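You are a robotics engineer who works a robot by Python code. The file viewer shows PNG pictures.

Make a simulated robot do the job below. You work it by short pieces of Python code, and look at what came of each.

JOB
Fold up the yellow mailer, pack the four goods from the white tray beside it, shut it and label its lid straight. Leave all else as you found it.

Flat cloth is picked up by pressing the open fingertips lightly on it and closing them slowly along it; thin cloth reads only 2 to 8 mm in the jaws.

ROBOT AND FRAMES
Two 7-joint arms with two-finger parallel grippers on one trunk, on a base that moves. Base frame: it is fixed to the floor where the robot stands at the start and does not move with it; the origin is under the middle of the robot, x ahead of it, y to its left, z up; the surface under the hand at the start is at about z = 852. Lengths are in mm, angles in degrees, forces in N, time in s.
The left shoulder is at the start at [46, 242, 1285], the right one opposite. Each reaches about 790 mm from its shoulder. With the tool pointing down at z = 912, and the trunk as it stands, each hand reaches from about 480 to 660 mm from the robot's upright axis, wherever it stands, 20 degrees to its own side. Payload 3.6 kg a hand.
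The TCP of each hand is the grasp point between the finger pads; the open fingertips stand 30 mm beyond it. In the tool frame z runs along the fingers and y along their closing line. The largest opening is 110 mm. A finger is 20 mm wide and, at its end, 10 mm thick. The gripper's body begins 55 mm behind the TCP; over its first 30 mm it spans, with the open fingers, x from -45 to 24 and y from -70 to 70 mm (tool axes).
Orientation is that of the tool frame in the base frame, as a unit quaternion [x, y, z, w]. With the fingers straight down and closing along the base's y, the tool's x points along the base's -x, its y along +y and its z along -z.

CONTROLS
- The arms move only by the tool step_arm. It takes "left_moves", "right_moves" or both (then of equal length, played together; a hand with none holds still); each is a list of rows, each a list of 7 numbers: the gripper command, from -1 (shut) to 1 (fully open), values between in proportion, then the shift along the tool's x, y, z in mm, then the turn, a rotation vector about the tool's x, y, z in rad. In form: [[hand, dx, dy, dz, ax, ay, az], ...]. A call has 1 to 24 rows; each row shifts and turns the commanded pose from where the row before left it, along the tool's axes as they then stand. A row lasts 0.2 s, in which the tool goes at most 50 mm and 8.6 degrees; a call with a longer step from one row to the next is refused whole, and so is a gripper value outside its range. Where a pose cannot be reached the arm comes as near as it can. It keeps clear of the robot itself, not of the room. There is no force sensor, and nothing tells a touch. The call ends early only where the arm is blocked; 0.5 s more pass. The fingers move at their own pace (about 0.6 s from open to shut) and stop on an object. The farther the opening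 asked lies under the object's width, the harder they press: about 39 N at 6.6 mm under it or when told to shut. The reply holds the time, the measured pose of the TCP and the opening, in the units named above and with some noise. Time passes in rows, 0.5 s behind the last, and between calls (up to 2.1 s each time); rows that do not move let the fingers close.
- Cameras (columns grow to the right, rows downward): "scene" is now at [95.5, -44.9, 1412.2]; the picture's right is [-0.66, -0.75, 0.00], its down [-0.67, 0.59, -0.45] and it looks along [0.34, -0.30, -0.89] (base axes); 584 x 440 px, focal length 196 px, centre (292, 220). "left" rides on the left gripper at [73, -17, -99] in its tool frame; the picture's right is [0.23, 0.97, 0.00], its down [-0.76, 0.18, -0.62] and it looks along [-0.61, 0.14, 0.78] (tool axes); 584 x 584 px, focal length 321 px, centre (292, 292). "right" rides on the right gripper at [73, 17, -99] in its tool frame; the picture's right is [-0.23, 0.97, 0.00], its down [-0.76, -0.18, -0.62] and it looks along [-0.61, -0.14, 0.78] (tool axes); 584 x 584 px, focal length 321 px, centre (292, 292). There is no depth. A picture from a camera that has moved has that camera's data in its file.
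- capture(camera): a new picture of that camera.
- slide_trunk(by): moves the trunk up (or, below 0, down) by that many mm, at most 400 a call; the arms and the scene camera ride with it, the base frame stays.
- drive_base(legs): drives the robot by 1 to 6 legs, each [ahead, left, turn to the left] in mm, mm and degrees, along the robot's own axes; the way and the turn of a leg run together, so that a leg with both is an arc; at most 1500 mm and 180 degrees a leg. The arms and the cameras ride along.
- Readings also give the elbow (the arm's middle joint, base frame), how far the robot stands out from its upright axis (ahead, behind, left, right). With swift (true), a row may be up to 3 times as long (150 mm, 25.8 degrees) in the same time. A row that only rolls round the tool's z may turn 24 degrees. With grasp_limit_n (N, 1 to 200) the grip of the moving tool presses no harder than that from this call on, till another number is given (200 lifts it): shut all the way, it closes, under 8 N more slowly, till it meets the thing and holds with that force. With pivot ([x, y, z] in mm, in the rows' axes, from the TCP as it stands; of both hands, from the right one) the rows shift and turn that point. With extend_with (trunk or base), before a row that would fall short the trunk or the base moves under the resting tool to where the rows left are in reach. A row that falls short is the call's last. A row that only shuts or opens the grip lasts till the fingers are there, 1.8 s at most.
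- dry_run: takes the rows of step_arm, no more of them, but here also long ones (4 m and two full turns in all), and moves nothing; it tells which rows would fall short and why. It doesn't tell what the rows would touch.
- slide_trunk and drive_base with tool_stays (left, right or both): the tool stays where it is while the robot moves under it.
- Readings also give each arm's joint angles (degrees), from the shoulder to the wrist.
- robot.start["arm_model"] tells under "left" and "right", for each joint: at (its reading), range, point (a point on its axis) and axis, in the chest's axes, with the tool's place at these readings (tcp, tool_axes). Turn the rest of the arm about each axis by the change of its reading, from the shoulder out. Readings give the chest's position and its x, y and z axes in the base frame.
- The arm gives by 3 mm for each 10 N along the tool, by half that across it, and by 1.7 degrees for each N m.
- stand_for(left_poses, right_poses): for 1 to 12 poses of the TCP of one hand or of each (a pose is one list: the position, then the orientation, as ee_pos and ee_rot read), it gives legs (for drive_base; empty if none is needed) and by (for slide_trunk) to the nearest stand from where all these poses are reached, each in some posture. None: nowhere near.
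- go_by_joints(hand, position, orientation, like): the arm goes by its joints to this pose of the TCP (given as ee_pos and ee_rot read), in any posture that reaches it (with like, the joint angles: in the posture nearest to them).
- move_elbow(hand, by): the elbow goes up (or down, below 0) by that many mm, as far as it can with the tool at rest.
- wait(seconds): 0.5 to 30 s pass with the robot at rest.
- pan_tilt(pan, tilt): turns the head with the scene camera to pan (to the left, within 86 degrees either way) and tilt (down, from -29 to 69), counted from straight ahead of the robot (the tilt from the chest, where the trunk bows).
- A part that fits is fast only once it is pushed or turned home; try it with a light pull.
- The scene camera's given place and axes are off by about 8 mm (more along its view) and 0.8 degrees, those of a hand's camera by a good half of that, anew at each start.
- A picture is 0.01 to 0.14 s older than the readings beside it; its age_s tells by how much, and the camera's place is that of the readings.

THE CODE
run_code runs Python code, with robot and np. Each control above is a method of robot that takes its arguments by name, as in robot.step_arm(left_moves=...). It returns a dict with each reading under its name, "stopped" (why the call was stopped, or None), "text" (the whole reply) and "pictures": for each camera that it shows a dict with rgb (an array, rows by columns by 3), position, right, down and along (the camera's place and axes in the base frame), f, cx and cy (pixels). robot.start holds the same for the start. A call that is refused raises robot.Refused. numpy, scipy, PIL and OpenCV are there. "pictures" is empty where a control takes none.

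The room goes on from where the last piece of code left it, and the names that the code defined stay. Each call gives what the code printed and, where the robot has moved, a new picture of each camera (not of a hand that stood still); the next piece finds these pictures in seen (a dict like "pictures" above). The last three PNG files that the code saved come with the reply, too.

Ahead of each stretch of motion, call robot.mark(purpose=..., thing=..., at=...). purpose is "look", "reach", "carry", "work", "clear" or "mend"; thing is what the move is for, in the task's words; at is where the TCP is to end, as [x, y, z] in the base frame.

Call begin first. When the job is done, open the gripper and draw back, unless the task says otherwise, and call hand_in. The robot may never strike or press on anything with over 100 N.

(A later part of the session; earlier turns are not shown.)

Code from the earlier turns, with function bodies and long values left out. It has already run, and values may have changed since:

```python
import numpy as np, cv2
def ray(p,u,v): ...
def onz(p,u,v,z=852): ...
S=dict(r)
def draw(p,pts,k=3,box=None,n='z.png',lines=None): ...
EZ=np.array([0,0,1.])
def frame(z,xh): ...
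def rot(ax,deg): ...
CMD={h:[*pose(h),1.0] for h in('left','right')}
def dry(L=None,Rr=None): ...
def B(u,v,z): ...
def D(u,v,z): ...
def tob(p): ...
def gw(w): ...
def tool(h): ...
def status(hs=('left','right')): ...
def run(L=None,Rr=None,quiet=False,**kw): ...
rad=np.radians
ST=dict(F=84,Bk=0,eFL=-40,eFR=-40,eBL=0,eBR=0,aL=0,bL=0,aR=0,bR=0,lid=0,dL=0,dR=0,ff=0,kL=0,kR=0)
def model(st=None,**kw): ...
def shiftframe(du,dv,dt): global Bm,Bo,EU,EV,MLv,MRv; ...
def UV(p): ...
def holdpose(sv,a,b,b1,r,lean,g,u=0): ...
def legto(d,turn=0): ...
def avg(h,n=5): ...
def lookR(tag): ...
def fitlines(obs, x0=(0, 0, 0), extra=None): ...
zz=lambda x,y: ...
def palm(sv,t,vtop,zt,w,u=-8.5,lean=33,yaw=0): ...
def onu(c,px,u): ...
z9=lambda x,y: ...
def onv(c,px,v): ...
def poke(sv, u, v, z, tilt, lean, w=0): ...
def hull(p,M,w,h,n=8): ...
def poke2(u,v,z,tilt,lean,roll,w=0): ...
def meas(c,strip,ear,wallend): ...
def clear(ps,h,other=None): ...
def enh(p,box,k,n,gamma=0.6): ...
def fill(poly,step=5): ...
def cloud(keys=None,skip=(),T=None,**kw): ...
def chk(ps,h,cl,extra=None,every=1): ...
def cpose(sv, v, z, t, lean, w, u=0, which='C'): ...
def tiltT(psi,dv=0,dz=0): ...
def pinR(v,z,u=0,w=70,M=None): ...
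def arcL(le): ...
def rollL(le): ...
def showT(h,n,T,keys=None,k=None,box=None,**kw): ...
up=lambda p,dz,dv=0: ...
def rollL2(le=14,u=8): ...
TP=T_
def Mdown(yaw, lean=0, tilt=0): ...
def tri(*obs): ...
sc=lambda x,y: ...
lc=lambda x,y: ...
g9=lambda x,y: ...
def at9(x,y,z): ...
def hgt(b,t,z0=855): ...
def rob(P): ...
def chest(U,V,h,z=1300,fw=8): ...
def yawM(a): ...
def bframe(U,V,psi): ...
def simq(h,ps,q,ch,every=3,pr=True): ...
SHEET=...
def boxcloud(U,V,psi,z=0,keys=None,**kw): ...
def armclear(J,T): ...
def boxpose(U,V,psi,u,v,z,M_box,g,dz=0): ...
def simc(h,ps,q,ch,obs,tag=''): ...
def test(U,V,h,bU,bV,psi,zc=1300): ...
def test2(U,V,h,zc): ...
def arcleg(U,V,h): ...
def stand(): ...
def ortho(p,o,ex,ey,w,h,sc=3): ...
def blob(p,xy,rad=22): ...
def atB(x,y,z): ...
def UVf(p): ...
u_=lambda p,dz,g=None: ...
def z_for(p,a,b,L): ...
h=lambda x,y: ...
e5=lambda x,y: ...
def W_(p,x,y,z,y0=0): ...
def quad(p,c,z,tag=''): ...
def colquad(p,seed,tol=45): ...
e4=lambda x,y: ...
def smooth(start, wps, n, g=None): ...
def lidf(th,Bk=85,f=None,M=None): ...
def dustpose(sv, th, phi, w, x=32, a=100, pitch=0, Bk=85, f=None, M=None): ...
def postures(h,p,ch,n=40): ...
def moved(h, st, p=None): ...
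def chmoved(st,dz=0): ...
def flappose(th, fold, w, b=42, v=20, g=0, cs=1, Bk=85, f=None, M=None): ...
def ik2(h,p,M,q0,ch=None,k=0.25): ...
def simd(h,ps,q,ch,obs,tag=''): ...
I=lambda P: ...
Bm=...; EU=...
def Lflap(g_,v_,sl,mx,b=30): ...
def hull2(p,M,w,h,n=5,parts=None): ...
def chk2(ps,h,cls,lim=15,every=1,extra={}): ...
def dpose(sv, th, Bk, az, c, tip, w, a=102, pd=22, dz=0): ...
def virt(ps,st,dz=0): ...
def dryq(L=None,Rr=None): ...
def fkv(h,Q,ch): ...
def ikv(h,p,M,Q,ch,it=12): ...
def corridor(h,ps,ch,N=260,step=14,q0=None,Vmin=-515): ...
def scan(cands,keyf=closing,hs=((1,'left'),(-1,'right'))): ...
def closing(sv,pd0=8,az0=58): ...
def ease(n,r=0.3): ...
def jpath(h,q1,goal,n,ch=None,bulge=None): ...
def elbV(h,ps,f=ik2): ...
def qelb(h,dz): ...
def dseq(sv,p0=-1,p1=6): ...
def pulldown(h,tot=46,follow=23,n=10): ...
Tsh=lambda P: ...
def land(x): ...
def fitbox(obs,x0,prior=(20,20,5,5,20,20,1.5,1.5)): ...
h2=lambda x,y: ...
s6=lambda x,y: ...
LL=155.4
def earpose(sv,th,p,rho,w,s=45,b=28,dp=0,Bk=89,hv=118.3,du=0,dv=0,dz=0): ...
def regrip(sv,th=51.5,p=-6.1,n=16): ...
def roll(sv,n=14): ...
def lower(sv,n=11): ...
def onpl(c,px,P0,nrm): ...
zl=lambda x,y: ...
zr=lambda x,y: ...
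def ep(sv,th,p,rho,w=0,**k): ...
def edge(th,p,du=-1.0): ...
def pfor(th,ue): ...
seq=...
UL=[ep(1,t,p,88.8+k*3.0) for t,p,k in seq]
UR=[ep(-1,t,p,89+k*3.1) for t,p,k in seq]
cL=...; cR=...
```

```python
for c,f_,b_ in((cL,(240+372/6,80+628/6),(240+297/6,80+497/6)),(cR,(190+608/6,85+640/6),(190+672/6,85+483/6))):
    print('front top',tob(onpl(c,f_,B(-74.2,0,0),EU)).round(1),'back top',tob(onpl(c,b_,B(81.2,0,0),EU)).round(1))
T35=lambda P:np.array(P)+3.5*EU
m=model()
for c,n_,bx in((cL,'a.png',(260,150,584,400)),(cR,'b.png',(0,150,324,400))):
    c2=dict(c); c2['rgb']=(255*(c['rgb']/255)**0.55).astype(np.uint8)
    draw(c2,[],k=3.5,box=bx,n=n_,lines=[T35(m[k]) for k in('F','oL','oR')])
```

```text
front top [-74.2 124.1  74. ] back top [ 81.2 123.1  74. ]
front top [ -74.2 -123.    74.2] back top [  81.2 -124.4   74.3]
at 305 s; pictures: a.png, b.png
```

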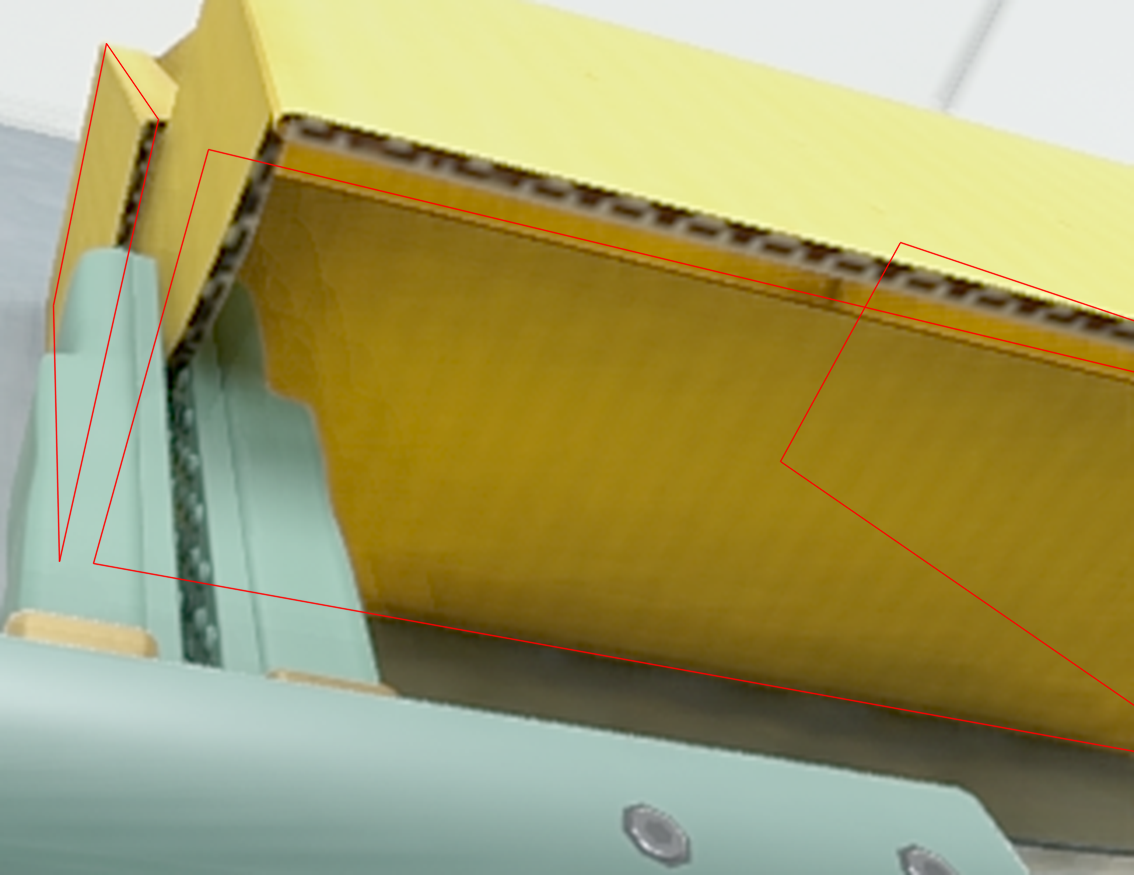

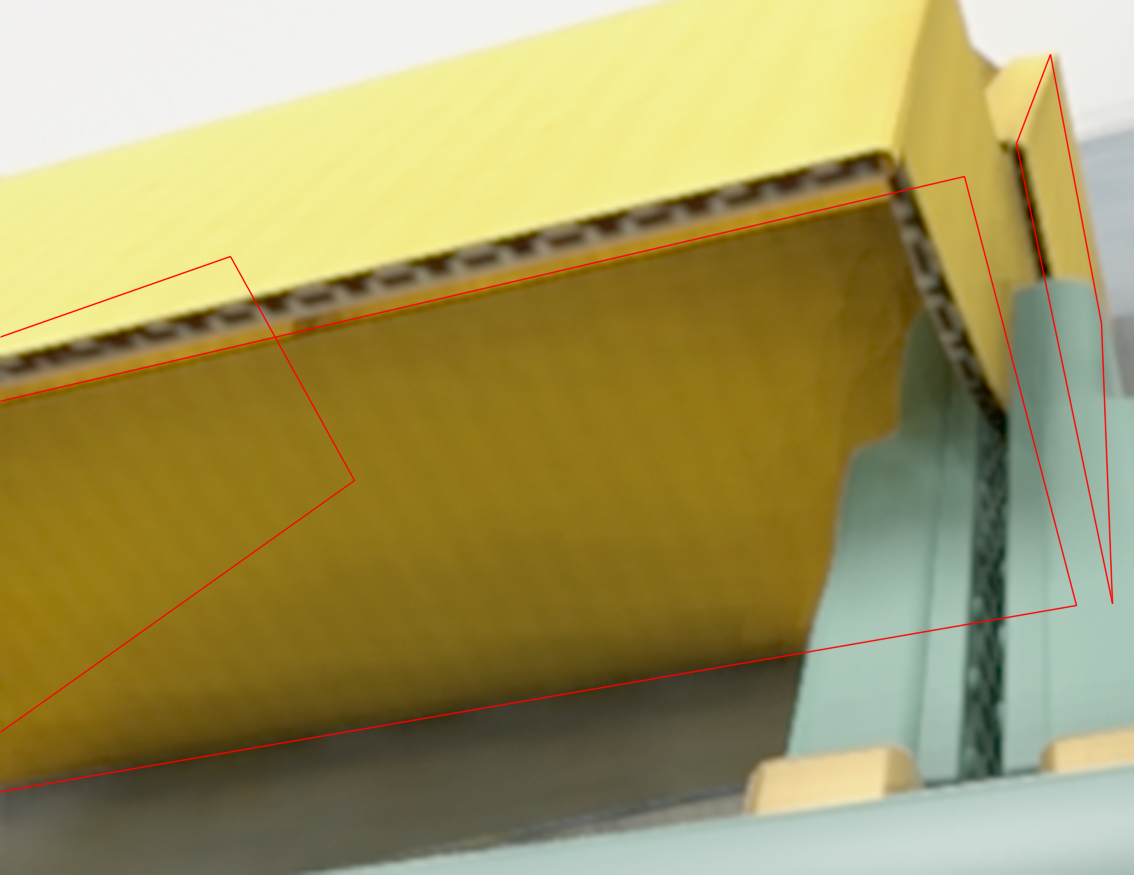

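```python
print('table edge',[tob(onz(cL,x,y,852)).round(1) for x,y in((20,333),(60,337))],[tob(onz(cR,x,y,852)).round(1) for x,y in((360,345),(500,313))])
seq=[(8.5,-13.6,.6),(5.5,-13.8,.55),(2.5,-14,.5),(0.4,-14,.5),(-0.4,-14,.5)]
for t,p,k in seq: print(t,round(p,1),edge(max(t,0.5),p))
UL=[ep(1,t,p,88.8+k*3.0,dv=0.3) for t,p,k in seq]; UR=[ep(-1,t,p,89+k*3.1,dv=-0.3) for t,p,k in seq]
TAB=np.array([TP(u,v,852) for u in np.arange(262,330,2.) for v in np.arange(-300,80,4.) if u>=263+(v+220)*11/460-2])
chk2(UL[-2:],'left',{'table':TAB},lim=25); chk2(UR[-2:],'right',{'table':TAB},lim=25)
ok=dry(UL,UR)
```

```text
table edge [array([-128.8,  226.2,   -0.2]), array([-127.6,  212.1,   -0.2])] [array([-100.5, -141.5,   -0.2]), array([ -92.8, -209.6,   -0.2])]
8.5 -13.6 (-75.0, (np.float64(-67.1), np.float64(30.9)))
5.5 -13.8 (-77.4, (np.float64(-67.8), np.float64(22.9)))
2.5 -14 (-79.4, (np.float64(-68.2), np.float64(14.8)))
0.4 -14 (-80.6, (np.float64(-68.3), np.float64(9.4)))
-0.4 -14 (-80.6, (np.float64(-68.3), np.float64(9.4)))
0 [-124  118   18] w 0 tbl 5 {'f+:table': 7, 'f-:table': 7}
1 [-124  118   16] w 0 tbl 2 {'f+:table': 5, 'f-:table': 5}
0 [-124 -118   18] w 0 tbl 11 {'f+:table': 12, 'f-:table': 12}
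1 [-124 -118   16] w 0 tbl 9 {'f+:table': 10, 'f-:table': 10}
dry 5 every row is in reach
at 305 s; pictures: scene
```

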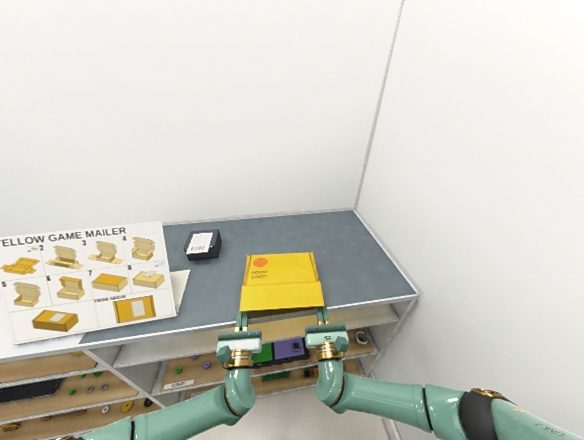

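```python
seq=[(8.5,-13.6,.6),(5.5,-14,.55),(2.5,-14.3,.5),(0.6,-14.3,.5),(0.1,-14.3,.5)]
UL=[ep(1,t,p,88.8+k*3.0,dv=0.3) for t,p,k in seq]; UR=[ep(-1,t,p,89+k*3.1,dv=-0.3) for t,p,k in seq]
robot.mark(purpose="work",thing="the mailer's lid",at=[float(x) for x in UL[-1][0]])
run(UL,UR)
ST.update(lid=90.9,ff=14.4)
cL,cR=avg('left',8),avg('right',8)
m=model()
for c,n_,bx in((cL,'a.png',(240,80,500,380)),(cR,'b.png',(90,80,350,380))):
    c2=dict(c); c2['rgb']=(255*(c['rgb']/255)**0.7).astype(np.uint8)
    draw(c2,[],k=4,box=bx,n=n_,lines=[T35(m[k]) for k in('base',)])
showT('scene','c.png',I,box=(200,200,370,350),k=6,keys=['ff','lid']);
```

```text
left tcp [-121.9  121.3   17.3] err [1.9 2.9 0.5] rd [-0.5 -0.7 -0.6] ang 0.3 w 2.1 elb [  -8.  234. 1007.] q [ 25  15 -81  62 -62 -92 -20]
right tcp [-123.5 -117.3   16.5] err [ 0.4  0.9 -0.4] rd [-0.9  1.1  0.1] ang 0.3 w 1.8 elb [ -71. -372. 1016.] q [ 26  19 -82  65 -59 -94 -18]
at 306 s; pictures: scene, right, left, a.png, b.png, c.png
```

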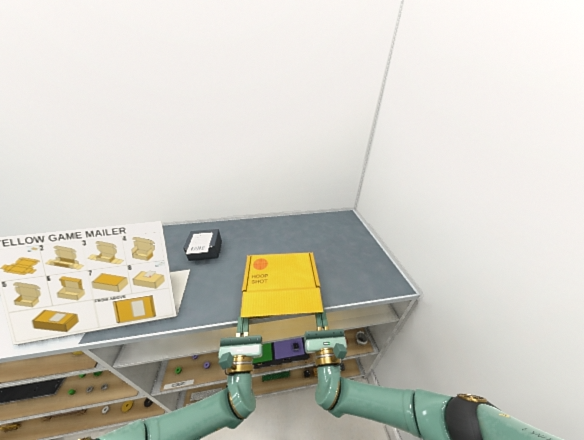

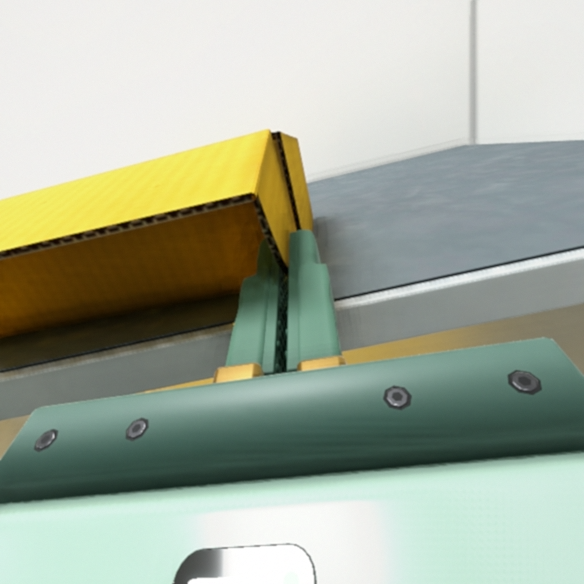

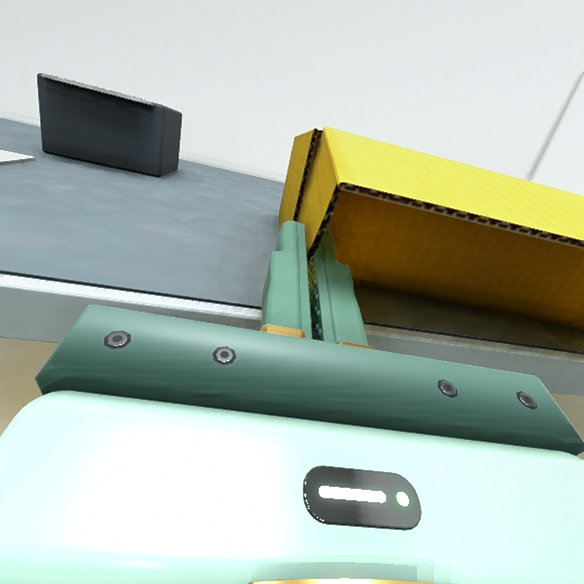

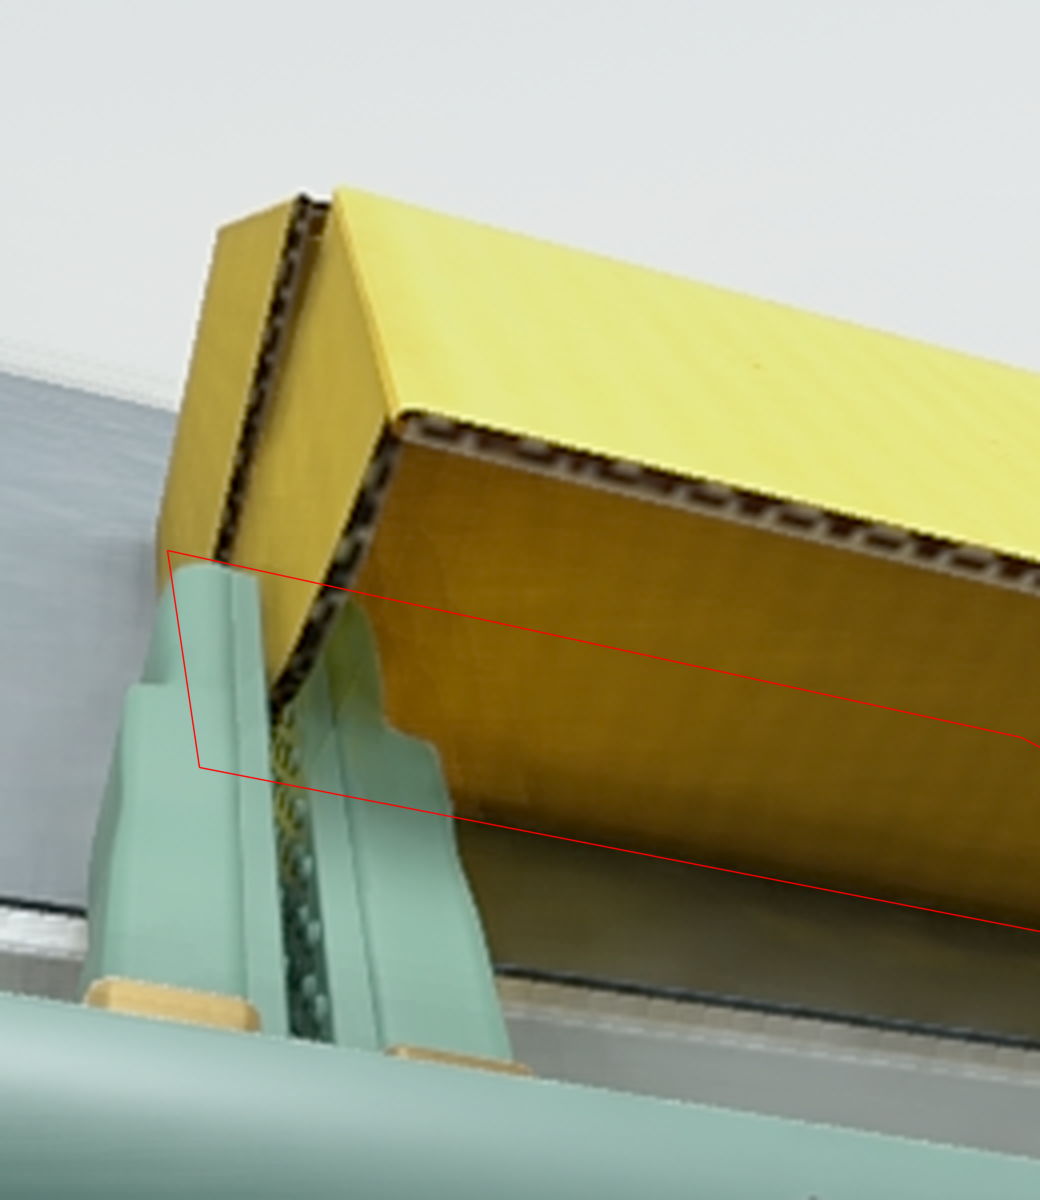

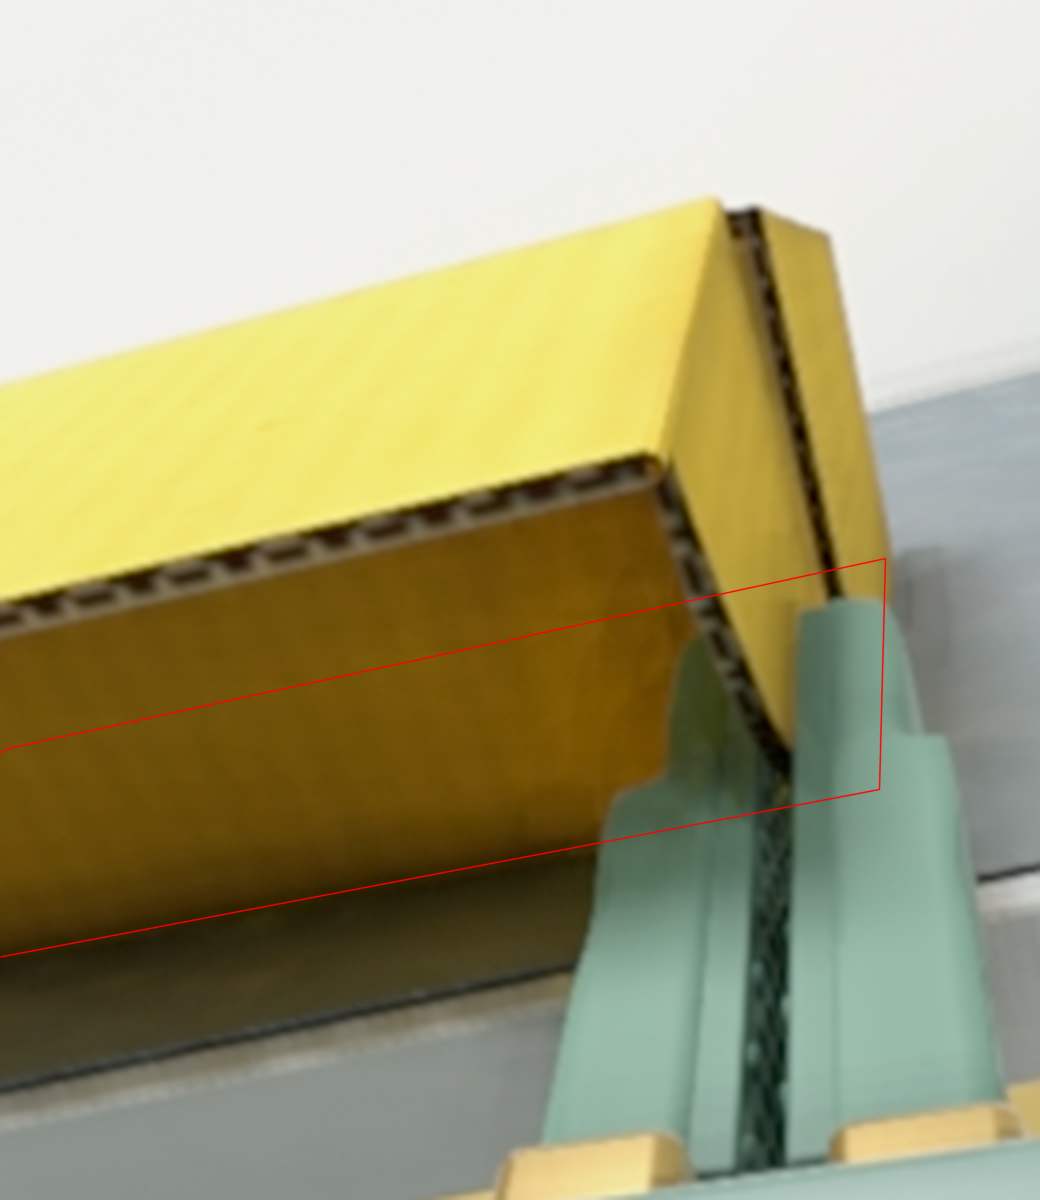

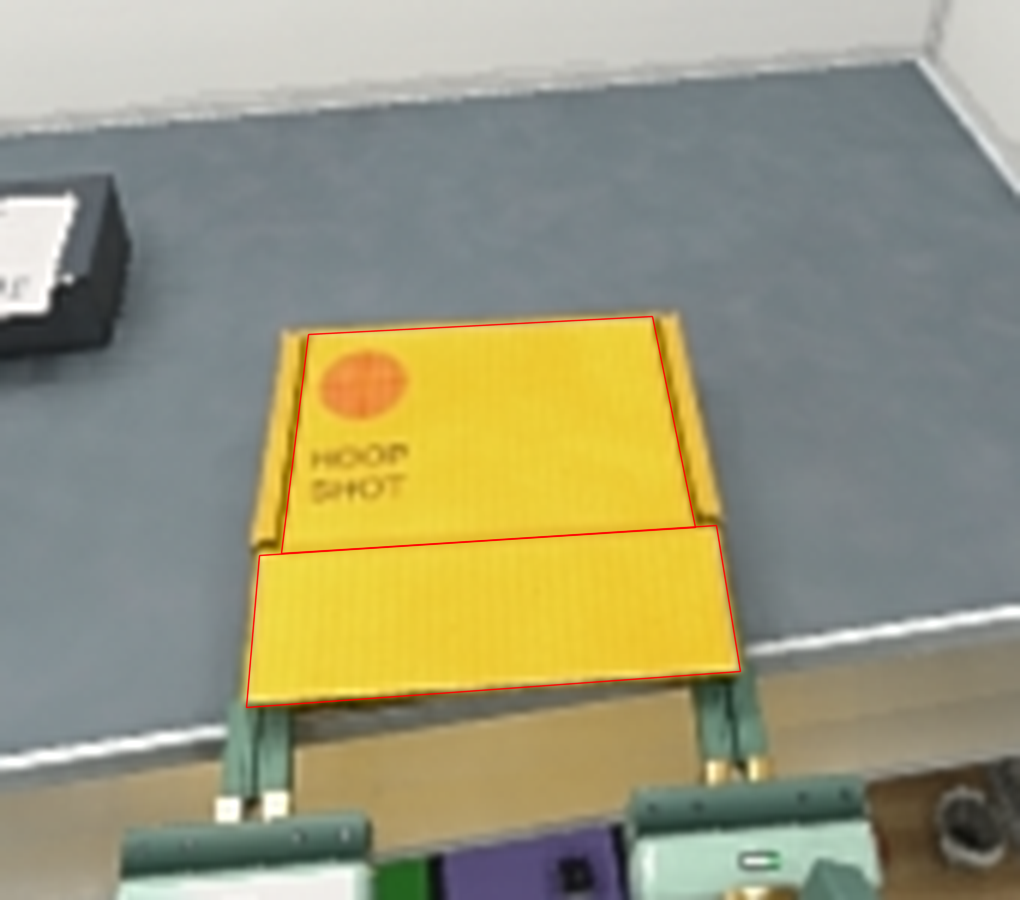

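```python
def tipp(u,v,z,pit,w,yaw=0):
    zz=rot(EZ,yaw)@D(np.cos(rad(pit)),0,-np.sin(rad(pit))); M=frame(zz,EZ)
    return (B(u,v,z)-30*zz+10*M[:,0],M,gw(w))
p0,M0,_=CMD['left']
HL=[(p0,M0,gw(14))]+smooth((p0,M0,gw(14)),[(p0+D(-34,0,5),M0,gw(14)),tipp(-168,114,42,-4,12),tipp(-158,95,92,15,4),tipp(-70,76,104,29,0),tipp(-8,70,88,32,0),tipp(0,70,70.5,32,0)],17)
clb={k:(T35(v) if k in('F','oL','oR','iL','iR','B','base') else v) for k,v in cloud(keys=['F','oL','oR','lid','ff','kL','kR']).items()}
RH=np.concatenate(list(hull2(*tool('right'),2,'right').values()))
chk2(HL,'left',clb,lim=18,extra={'R':RH}); simd('left',HL,S['left_joint angles'],None,{'sheet':SHEET}); ok=dry(HL,None)
```

```text
max step 32 deg 8.2
0 [-124  118   17] w 14 tbl 4 {'f-:kL': 6, 'f+:kL': 8}
1 [-127  118   17] w 14 tbl 5 {'f-:kL': 6, 'f+:kL': 8}
2 [-135  118   18] w 14 tbl 7 {'f-:kL': 6, 'f+:kL': 8}
3 [-148  118   20] w 14 tbl 13 {'f-:kL': 6, 'f+:kL': 7}
4 [-167  118   25] w 14 tbl 22 {'f-:kL': 6, 'f+:kL': 8, 'f+:ff': 17}
5 [-189  116   38] w 13 tbl - {'f+:ff': 14, 'f-:ff': 15, 'f-:kL': 17}
6 [-202  111   61] w 11 tbl - {}
7 [-198  103   88] w 7 tbl - {}
8 [-182   94  112] w 4 tbl - {}
9 [-160   87  124] w 3 tbl 109 {}
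10 [-133   82  128] w 2 tbl 107 {}
11 [-103   77  127] w 0 tbl 105 {}
12 [-72  74 127] w 0 tbl 104 {}
13 [-46  71 124] w 0 tbl 100 {}
14 [-31  70 116] w 0 tbl 92 {'f+:lid': 17, 'f-:lid': 17}
15 [-24  70 105] w 0 tbl 81 {'f+:lid': 6, 'f-:lid': 6}
16 [-21  70  97] w 0 tbl 73 {'f-:lid': 1, 'f+:lid': 2}
17 [-20  70  95] w 0 tbl 71 {'f+:lid': 1, 'f-:lid': 1, 'bar:ff': 18}
 18 e 0.1 q [ 16  14 -81  62 -63 -94 -91] [ 39  28 -60 117   9 -77 -20] dq 14.0 end [ 39  14 -62  88   7 -77 -90] elb [  64  224 1052] {'sheet': [221, 175]}
dry 18 every row is in reach
at 306 s; pictures: scene
```

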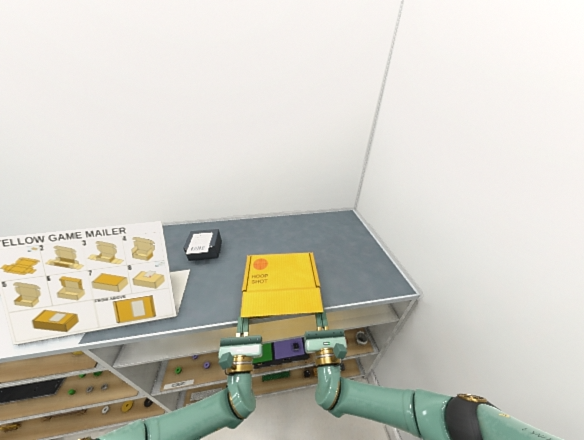

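```python
robot.mark(purpose="reach",thing="the mailer's lid, to hold it down",at=[float(x) for x in HL[-1][0]])
run(HL,None); status(['right'])
cL,cR=avg('left',4),avg('right',6)
enh(cR,(0,80,400,380),3,'b.png',0.7)
showT('scene','c.png',I,box=(200,200,370,350),k=6,keys=[]);
```

```text
left tcp [-19.2  68.4  99.8] err [ 0.9 -1.6  4.9] rd [ 1.1 -1.4  4.9] ang 0.8 w 0.2 elb [  73.  226. 1058.] q [ 42  15 -65  88   8 -78 -87]
right tcp [-123.9 -116.5   15.7] err [-0.1  1.7 -1.1] rd [-1.7  1.2 -1. ] ang 0.3 w 1.8 elb [ -69. -372. 1016.] q [ 26  19 -83  65 -59 -93 -18]
at 310 s; pictures: scene, left, b.png, c.png
```

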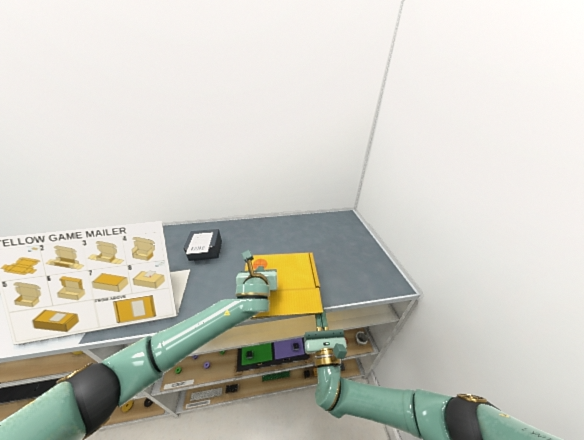

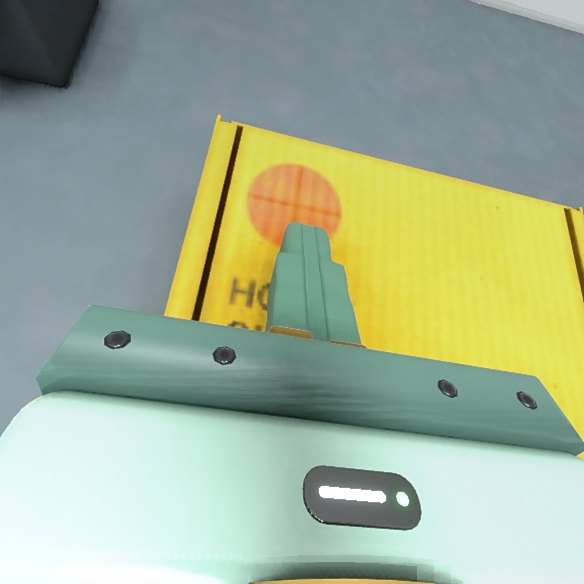

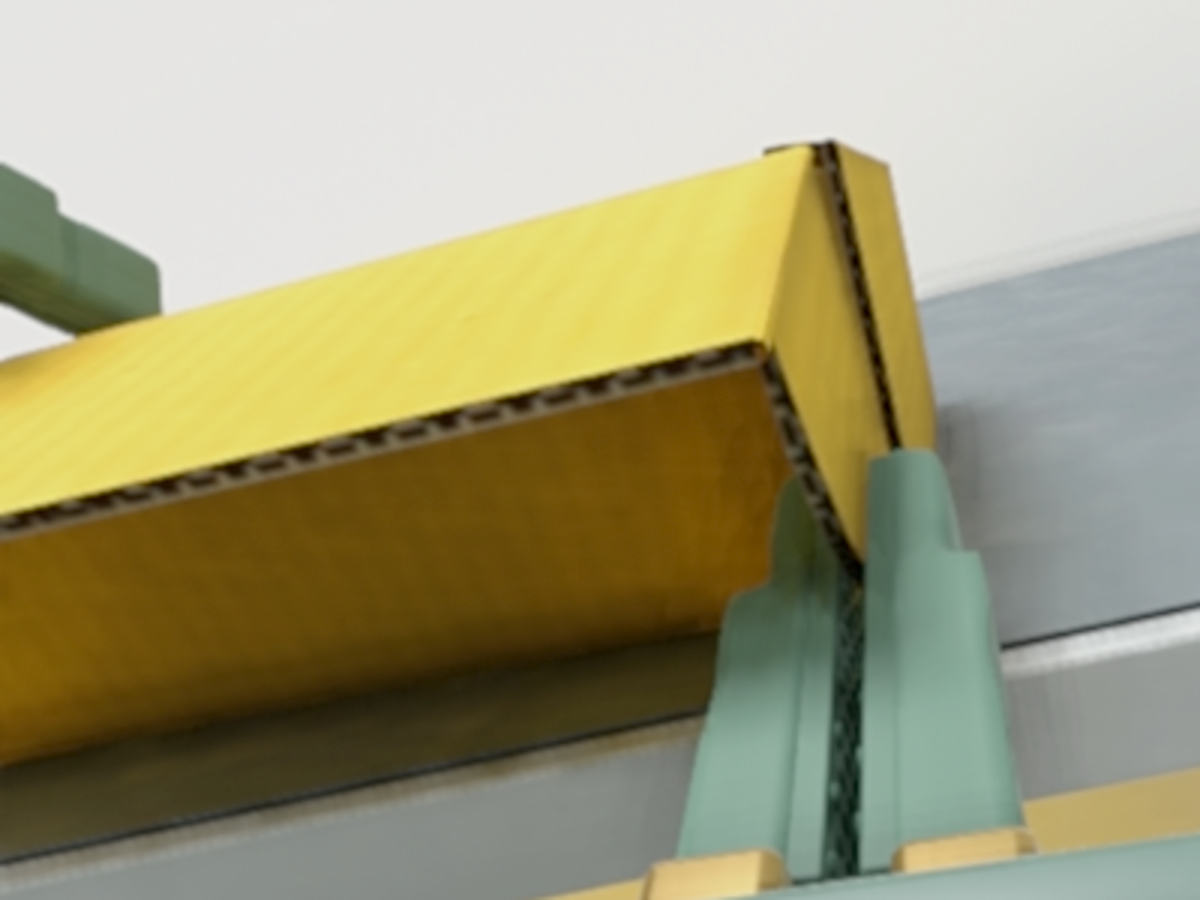

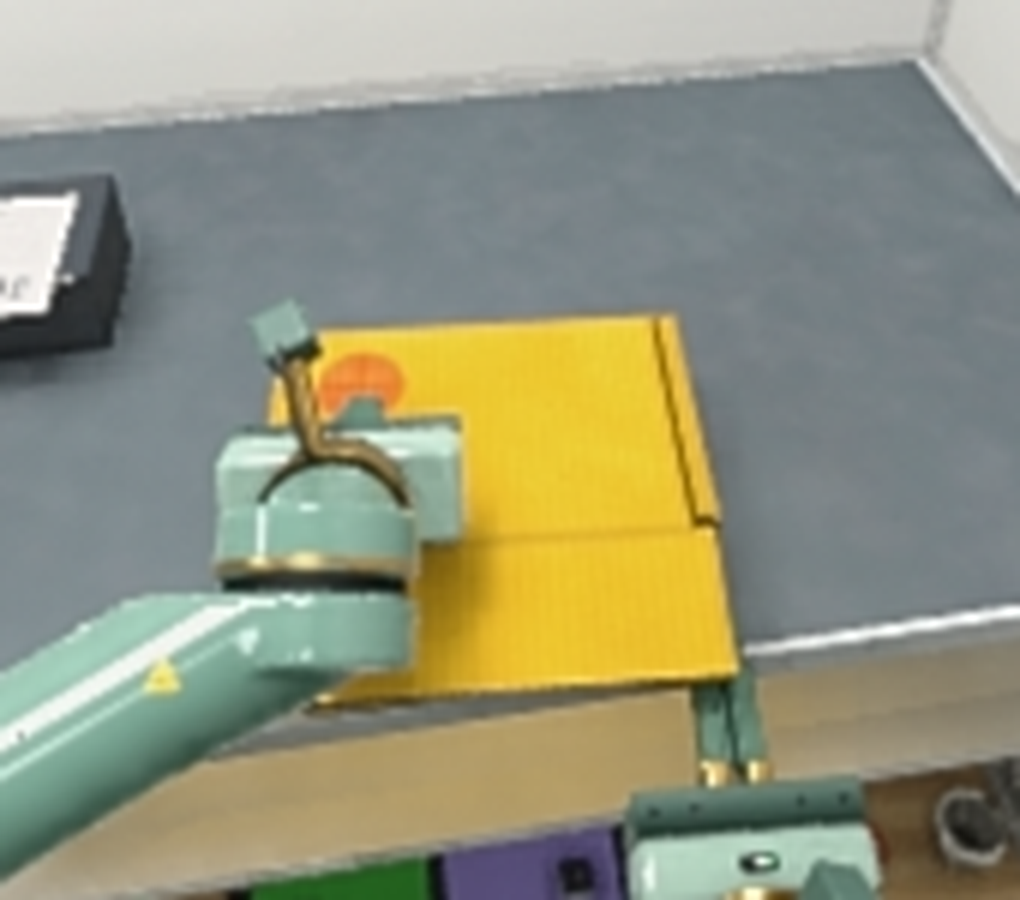

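```python
p0,M0,_=CMD['right']
HR=[(p0,M0,gw(14))]+smooth((p0,M0,gw(14)),[(p0+D(-34,0,3),M0,gw(14)),tipp(-168,-112,36,-3,10),tipp(-166,-88,70,13,2),tipp(-140,-72,74,24,0)],11)
LH=np.concatenate(list(hull2(*tool('left'),0,'left').values()))
chk2(HR,'right',clb,lim=18,extra={'L':LH}); elbV('right',HR)
if dry(None,HR):
    robot.mark(purpose="reach",thing="the mailer's front flap",at=[float(x) for x in HR[-1][0]])
    run(None,HR); status(['left'])
    cR=avg('right',6); enh(cR,(0,60,460,400),2.6,'b.png',0.8)
    showT('scene','c.png',I,box=(200,200,370,350),k=6,keys=[]);
```

```text
max step 23 deg 7.1
0 [-124 -118   17] w 14 tbl 10 {'f+:kR': 6, 'f-:kR': 8}
1 [-127 -118   17] w 14 tbl 11 {'f+:kR': 6, 'f-:kR': 8}
2 [-137 -118   17] w 14 tbl 14 {'f+:kR': 6, 'f-:kR': 8}
3 [-153 -118   19] w 14 tbl - {'f+:kR': 6, 'f-:kR': 8}
4 [-175 -118   25] w 13 tbl - {'f+:kR': 10, 'f-:kR': 11, 'f-:ff': 17, 'f+:ff': 18}
5 [-193 -115   37] w 11 tbl - {}
6 [-202 -107   55] w 8 tbl - {}
7 [-200  -96   75] w 5 tbl - {}
8 [-189  -85   89] w 2 tbl - {}
9 [-176  -78   94] w 1 tbl - {'f+:ff': 17, 'f-:ff': 17}
10 [-166  -73   95] w 0 tbl - {'f+:ff': 15, 'f-:ff': 15}
11 [-163  -72   95] w 0 tbl - {'f+:ff': 15, 'f-:ff': 15}
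elbow V [-373, -374, -378, -383, -401, -418, -429, -432, -427, -419, -414, -412] 
worst   [-377, -378, -382, -387, -406, -423, -435, -441, -440, -437, -434, -434] [ 22.  26. -69. 115. -10. -91. -76.]
dry 12 every row is in reach
right tcp [-163.9  -70.7   94.5] err [-0.6  1.3 -0.8] rd [-1.9  0.3 -0.4] ang 0.1 w 0.0 elb [ -75. -418. 1030.] q [ 26  27 -74 115  -7 -95 -71]
left tcp [-18.5  68.1  99.6] err [ 1.6 -1.9  4.7] rd [ 1.  -1.3  4.8] ang 1.1 w 0.2 elb [  73.  226. 1058.] q [ 42  15 -65  88   8 -78 -87]
at 313 s; pictures: scene, right, b.png, c.png
```

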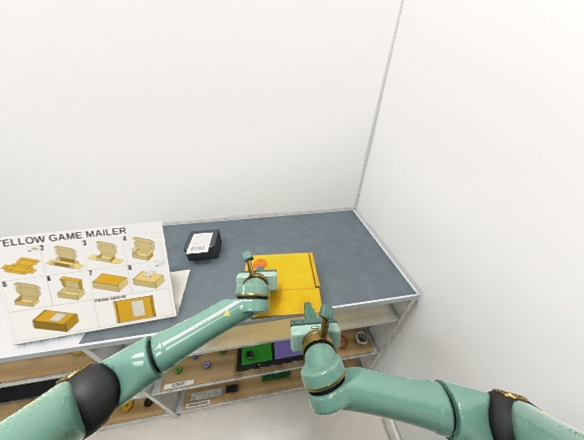

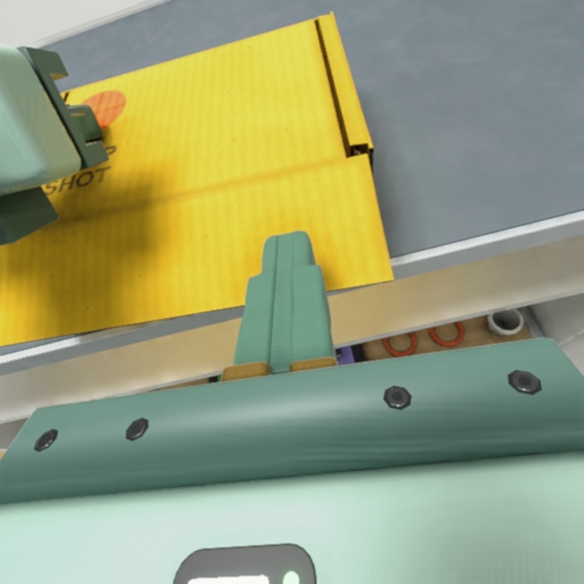

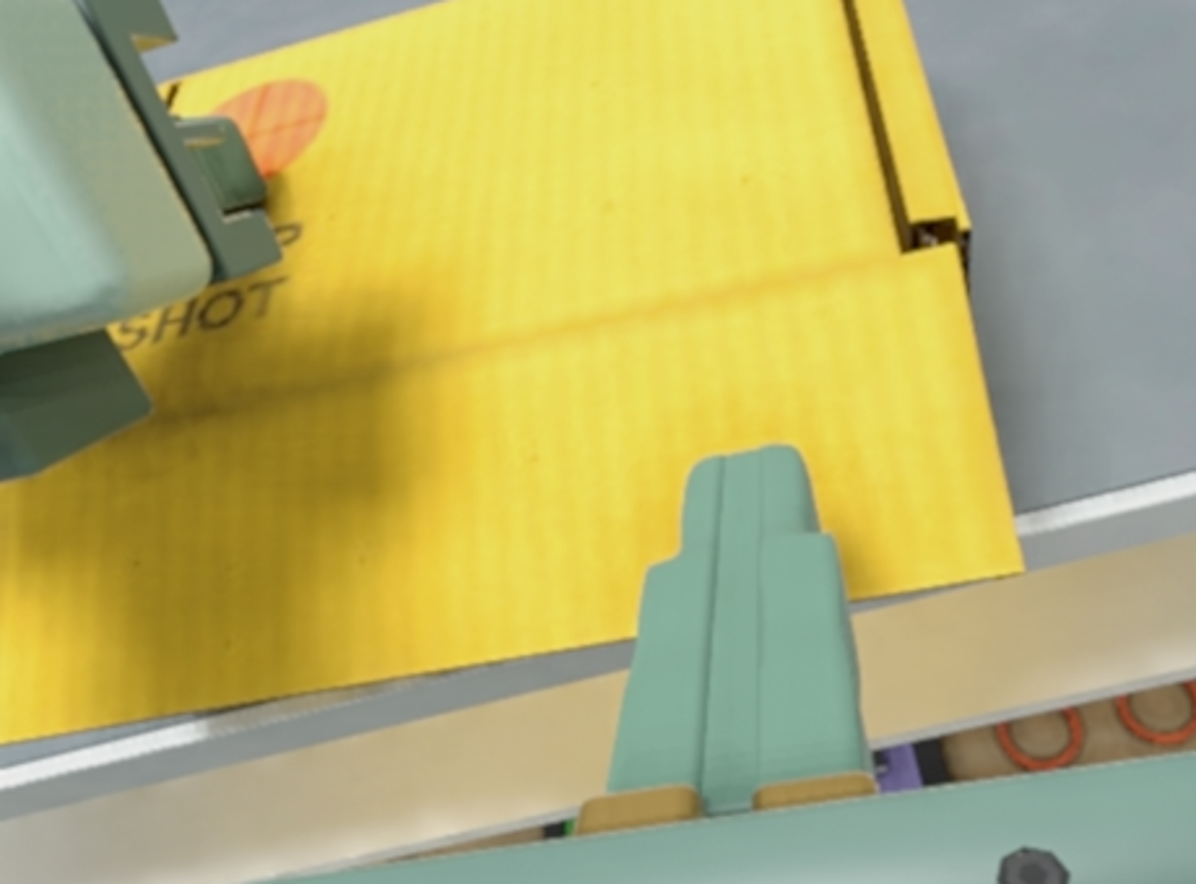

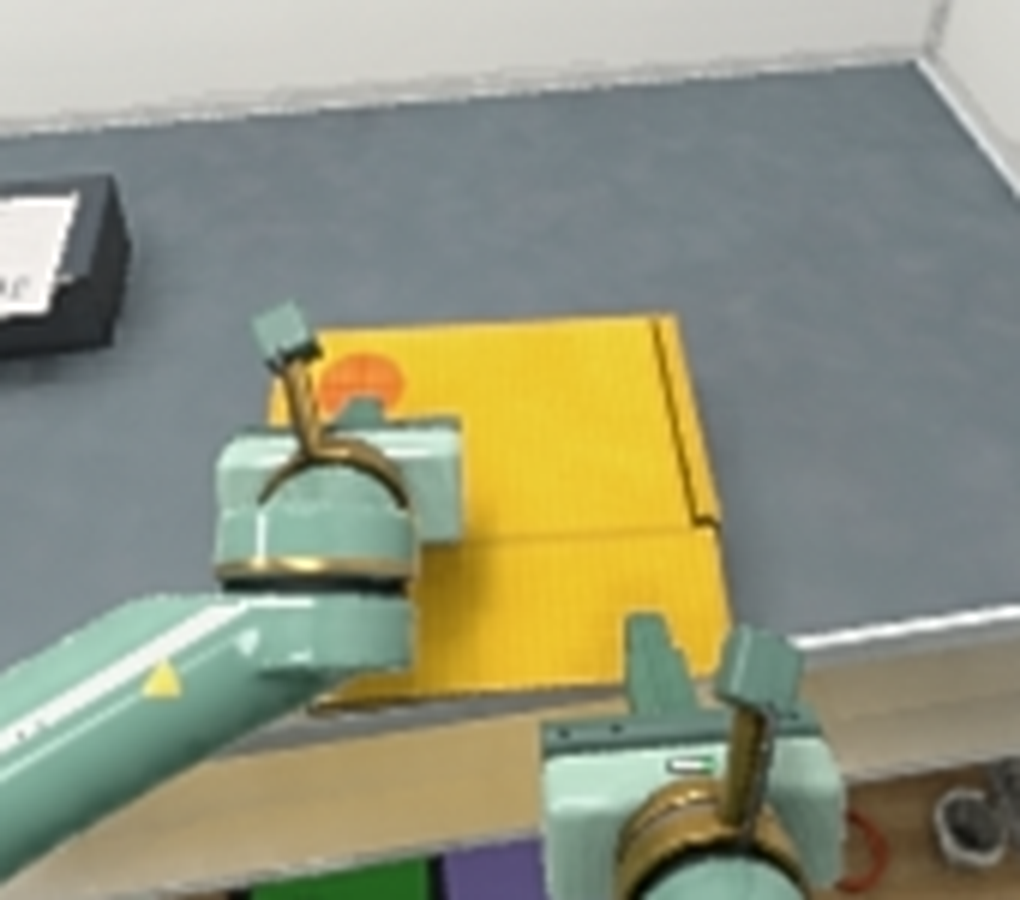

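```python
def pushp(phi,pit,extra=0,r=56):
    C=np.array([-78.3,73.3]); d=np.array([-np.cos(rad(phi)),-np.sin(rad(phi))]); nf=np.array([-np.sin(rad(phi)),np.cos(rad(phi))])
    up=20*np.array([np.sin(rad(pit)),np.cos(rad(pit))]); off=max(0,-(up@nf))
    P=C+r*d+(1.35+off-extra)*nf
    return tipp(P[0],-70,P[1],pit,0)
PH=[pushp(12,24,-4)]+[pushp(p,np.interp(p,[15,55,92],[24,24,11])) for p in(17,25,35,46,57,67,76,84,89)]+[pushp(92,11,1),pushp(92,11,3)]
print([tob(p[0]).round().tolist() for p in PH]); print(clear(PH,'right'))
if dry(None,PH):
    robot.mark(purpose="work",thing="the mailer's front flap",at=[float(x) for x in PH[-1][0]])
    run(None,PH); status(['left'])
    cR=avg('right',6); enh(cR,(0,40,460,380),2.6,'b.png',0.8)
    showT('scene','c.png',I,box=(200,200,370,350),k=6,keys=[]);
```

```text
[[-158.0, -70.0, 88.0], [-156.0, -70.0, 80.0], [-153.0, -70.0, 72.0], [-148.0, -70.0, 64.0], [-142.0, -70.0, 55.0], [-134.0, -70.0, 48.0], [-126.0, -70.0, 42.0], [-120.0, -70.0, 38.0], [-115.0, -70.0, 35.0], [-112.0, -70.0, 33.0], [-109.0, -70.0, 33.0], [-107.0, -70.0, 33.0]]
[49, 54, 57, 61, 64, 67, 73, 77, 79, 80, 80, 79]
dry 12 every row is in reach
right tcp [-110.7  -68.3   32.7] err [-4.   1.7 -0.1] rd [-3.8  2.2 -0.3] ang 0.2 w 0.0 elb [ -51. -391. 1025.] q [ 30  21 -80  88 -31 -80 -54]
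left tcp [-20.4  68.3  99.3] err [-0.2 -1.7  4.4] rd [-0.5 -0.5  4.5] ang 0.9 w 0.2 elb [  73.  226. 1058.] q [ 42  15 -65  88   8 -78 -87]
at 316 s; pictures: scene, right, b.png, c.png
```

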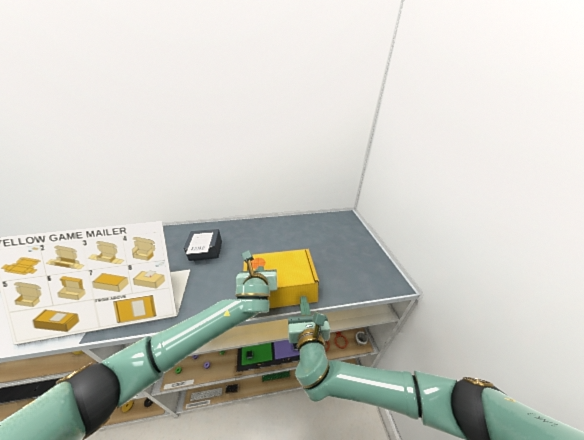

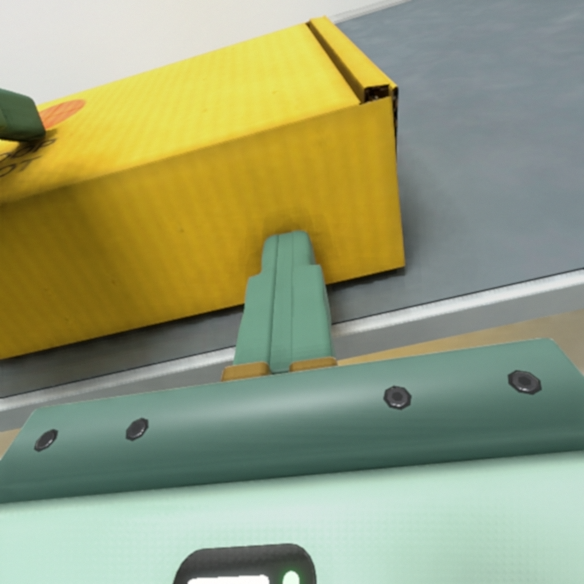

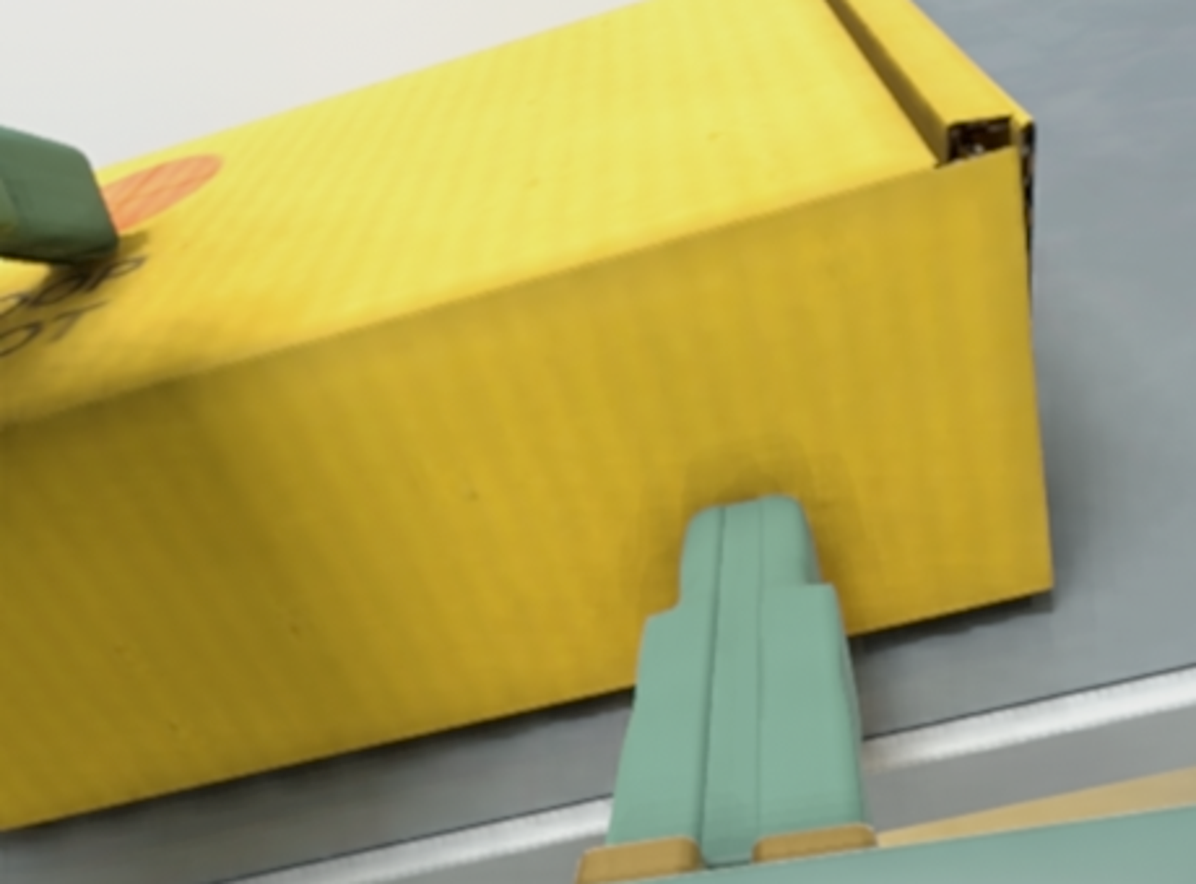

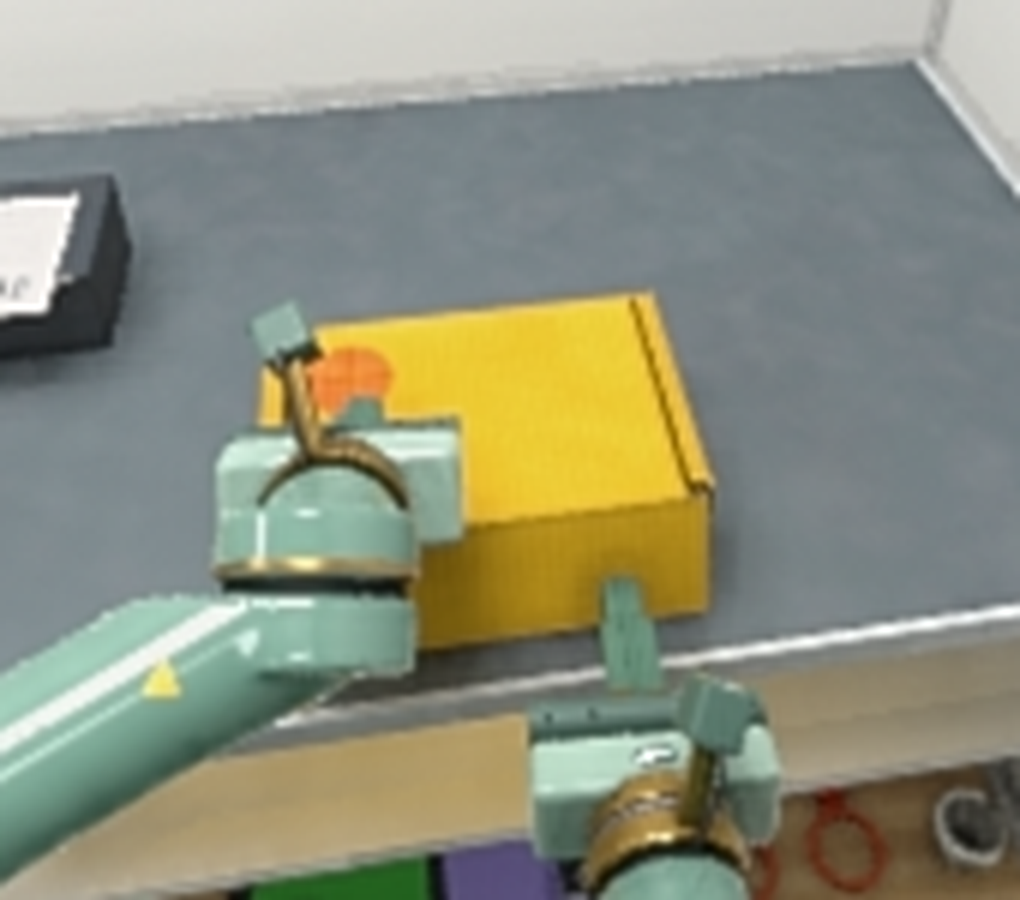

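```python
cL,cR,cS=avg('left',6),avg('right',6),avg('scene',4)
enh(cL,(120,60,584,380),2.5,'a.png',0.9); enh(cR,(330,60,430,160),9,'b.png',0.6)
def land(x):
    du,dv,dy,Bk,th,p=x[:6]; Ll=x[6] if len(x)>6 else 156.5; Lf=x[7] if len(x)>7 else 72
    Q=rot(EZ,dy)@Bm; o=B(du,dv,0); f=lambda u,v,z:o+Q@np.array([u,v,z]); eu,ev=Q[:,0],Q[:,1]
    H,r,n,_,_=lidf(th,Bk,f,Q); H=H-1.3*EZ; C=H+Ll*r; rf=-eu*np.cos(rad(p))+EZ*np.sin(rad(p)); up=eu*np.sin(rad(p))+EZ*np.cos(rad(p))
    d={}
    for sv,m in((1,'L'),(-1,'R')):
        d['owb'+m]=f(77.7,sv*123.5,74.2); d['owf'+m]=f(-77.7,sv*123.5,74.2)
        d['crease'+m]=C+sv*119.5*ev+0.95*(up+EZ); d['free'+m]=C+sv*119.5*ev+Lf*rf+1.3*up
        d['bf'+m]=f(-77.7,sv*122.6,0); d['bb'+m]=f(77.7,sv*122.6,0)
    return d
s6=lambda x,y:np.array([x,y])/6+[200,200]
obs=[(cR,'owfR',(396,87.5),1),(cR,'owbR',(326,16),1),(cR,'creaseR',(391.5,96),1),(cR,'freeR',(404.5,267),1),(cS,'owbR',s6(654,292),3),(cS,'owfR',s6(713,484),3),(cS,'freeR',s6(708,610),3)]
X=fitbox(obs,[10,5,5,90,0,-72,156.5,72],prior=(20,20,10,2,1,20,1.5,1))
```

```text
fit [ 14.7   7.2   3.8  90.9  -0.3 -71.3 156.9  71.8]
{'owfR0': (0.7, -0.3), 'owbR1': (-0.1, -0.4), 'creaseR2': (-0.4, -0.2), 'freeR3': (-0.3, 0.2), 'owbR4': (-1.5, -0.7), 'owfR5': (-0.3, 2.7), 'freeR6': (-0.2, -0.1)}
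at 316 s; pictures: a.png, b.png
```

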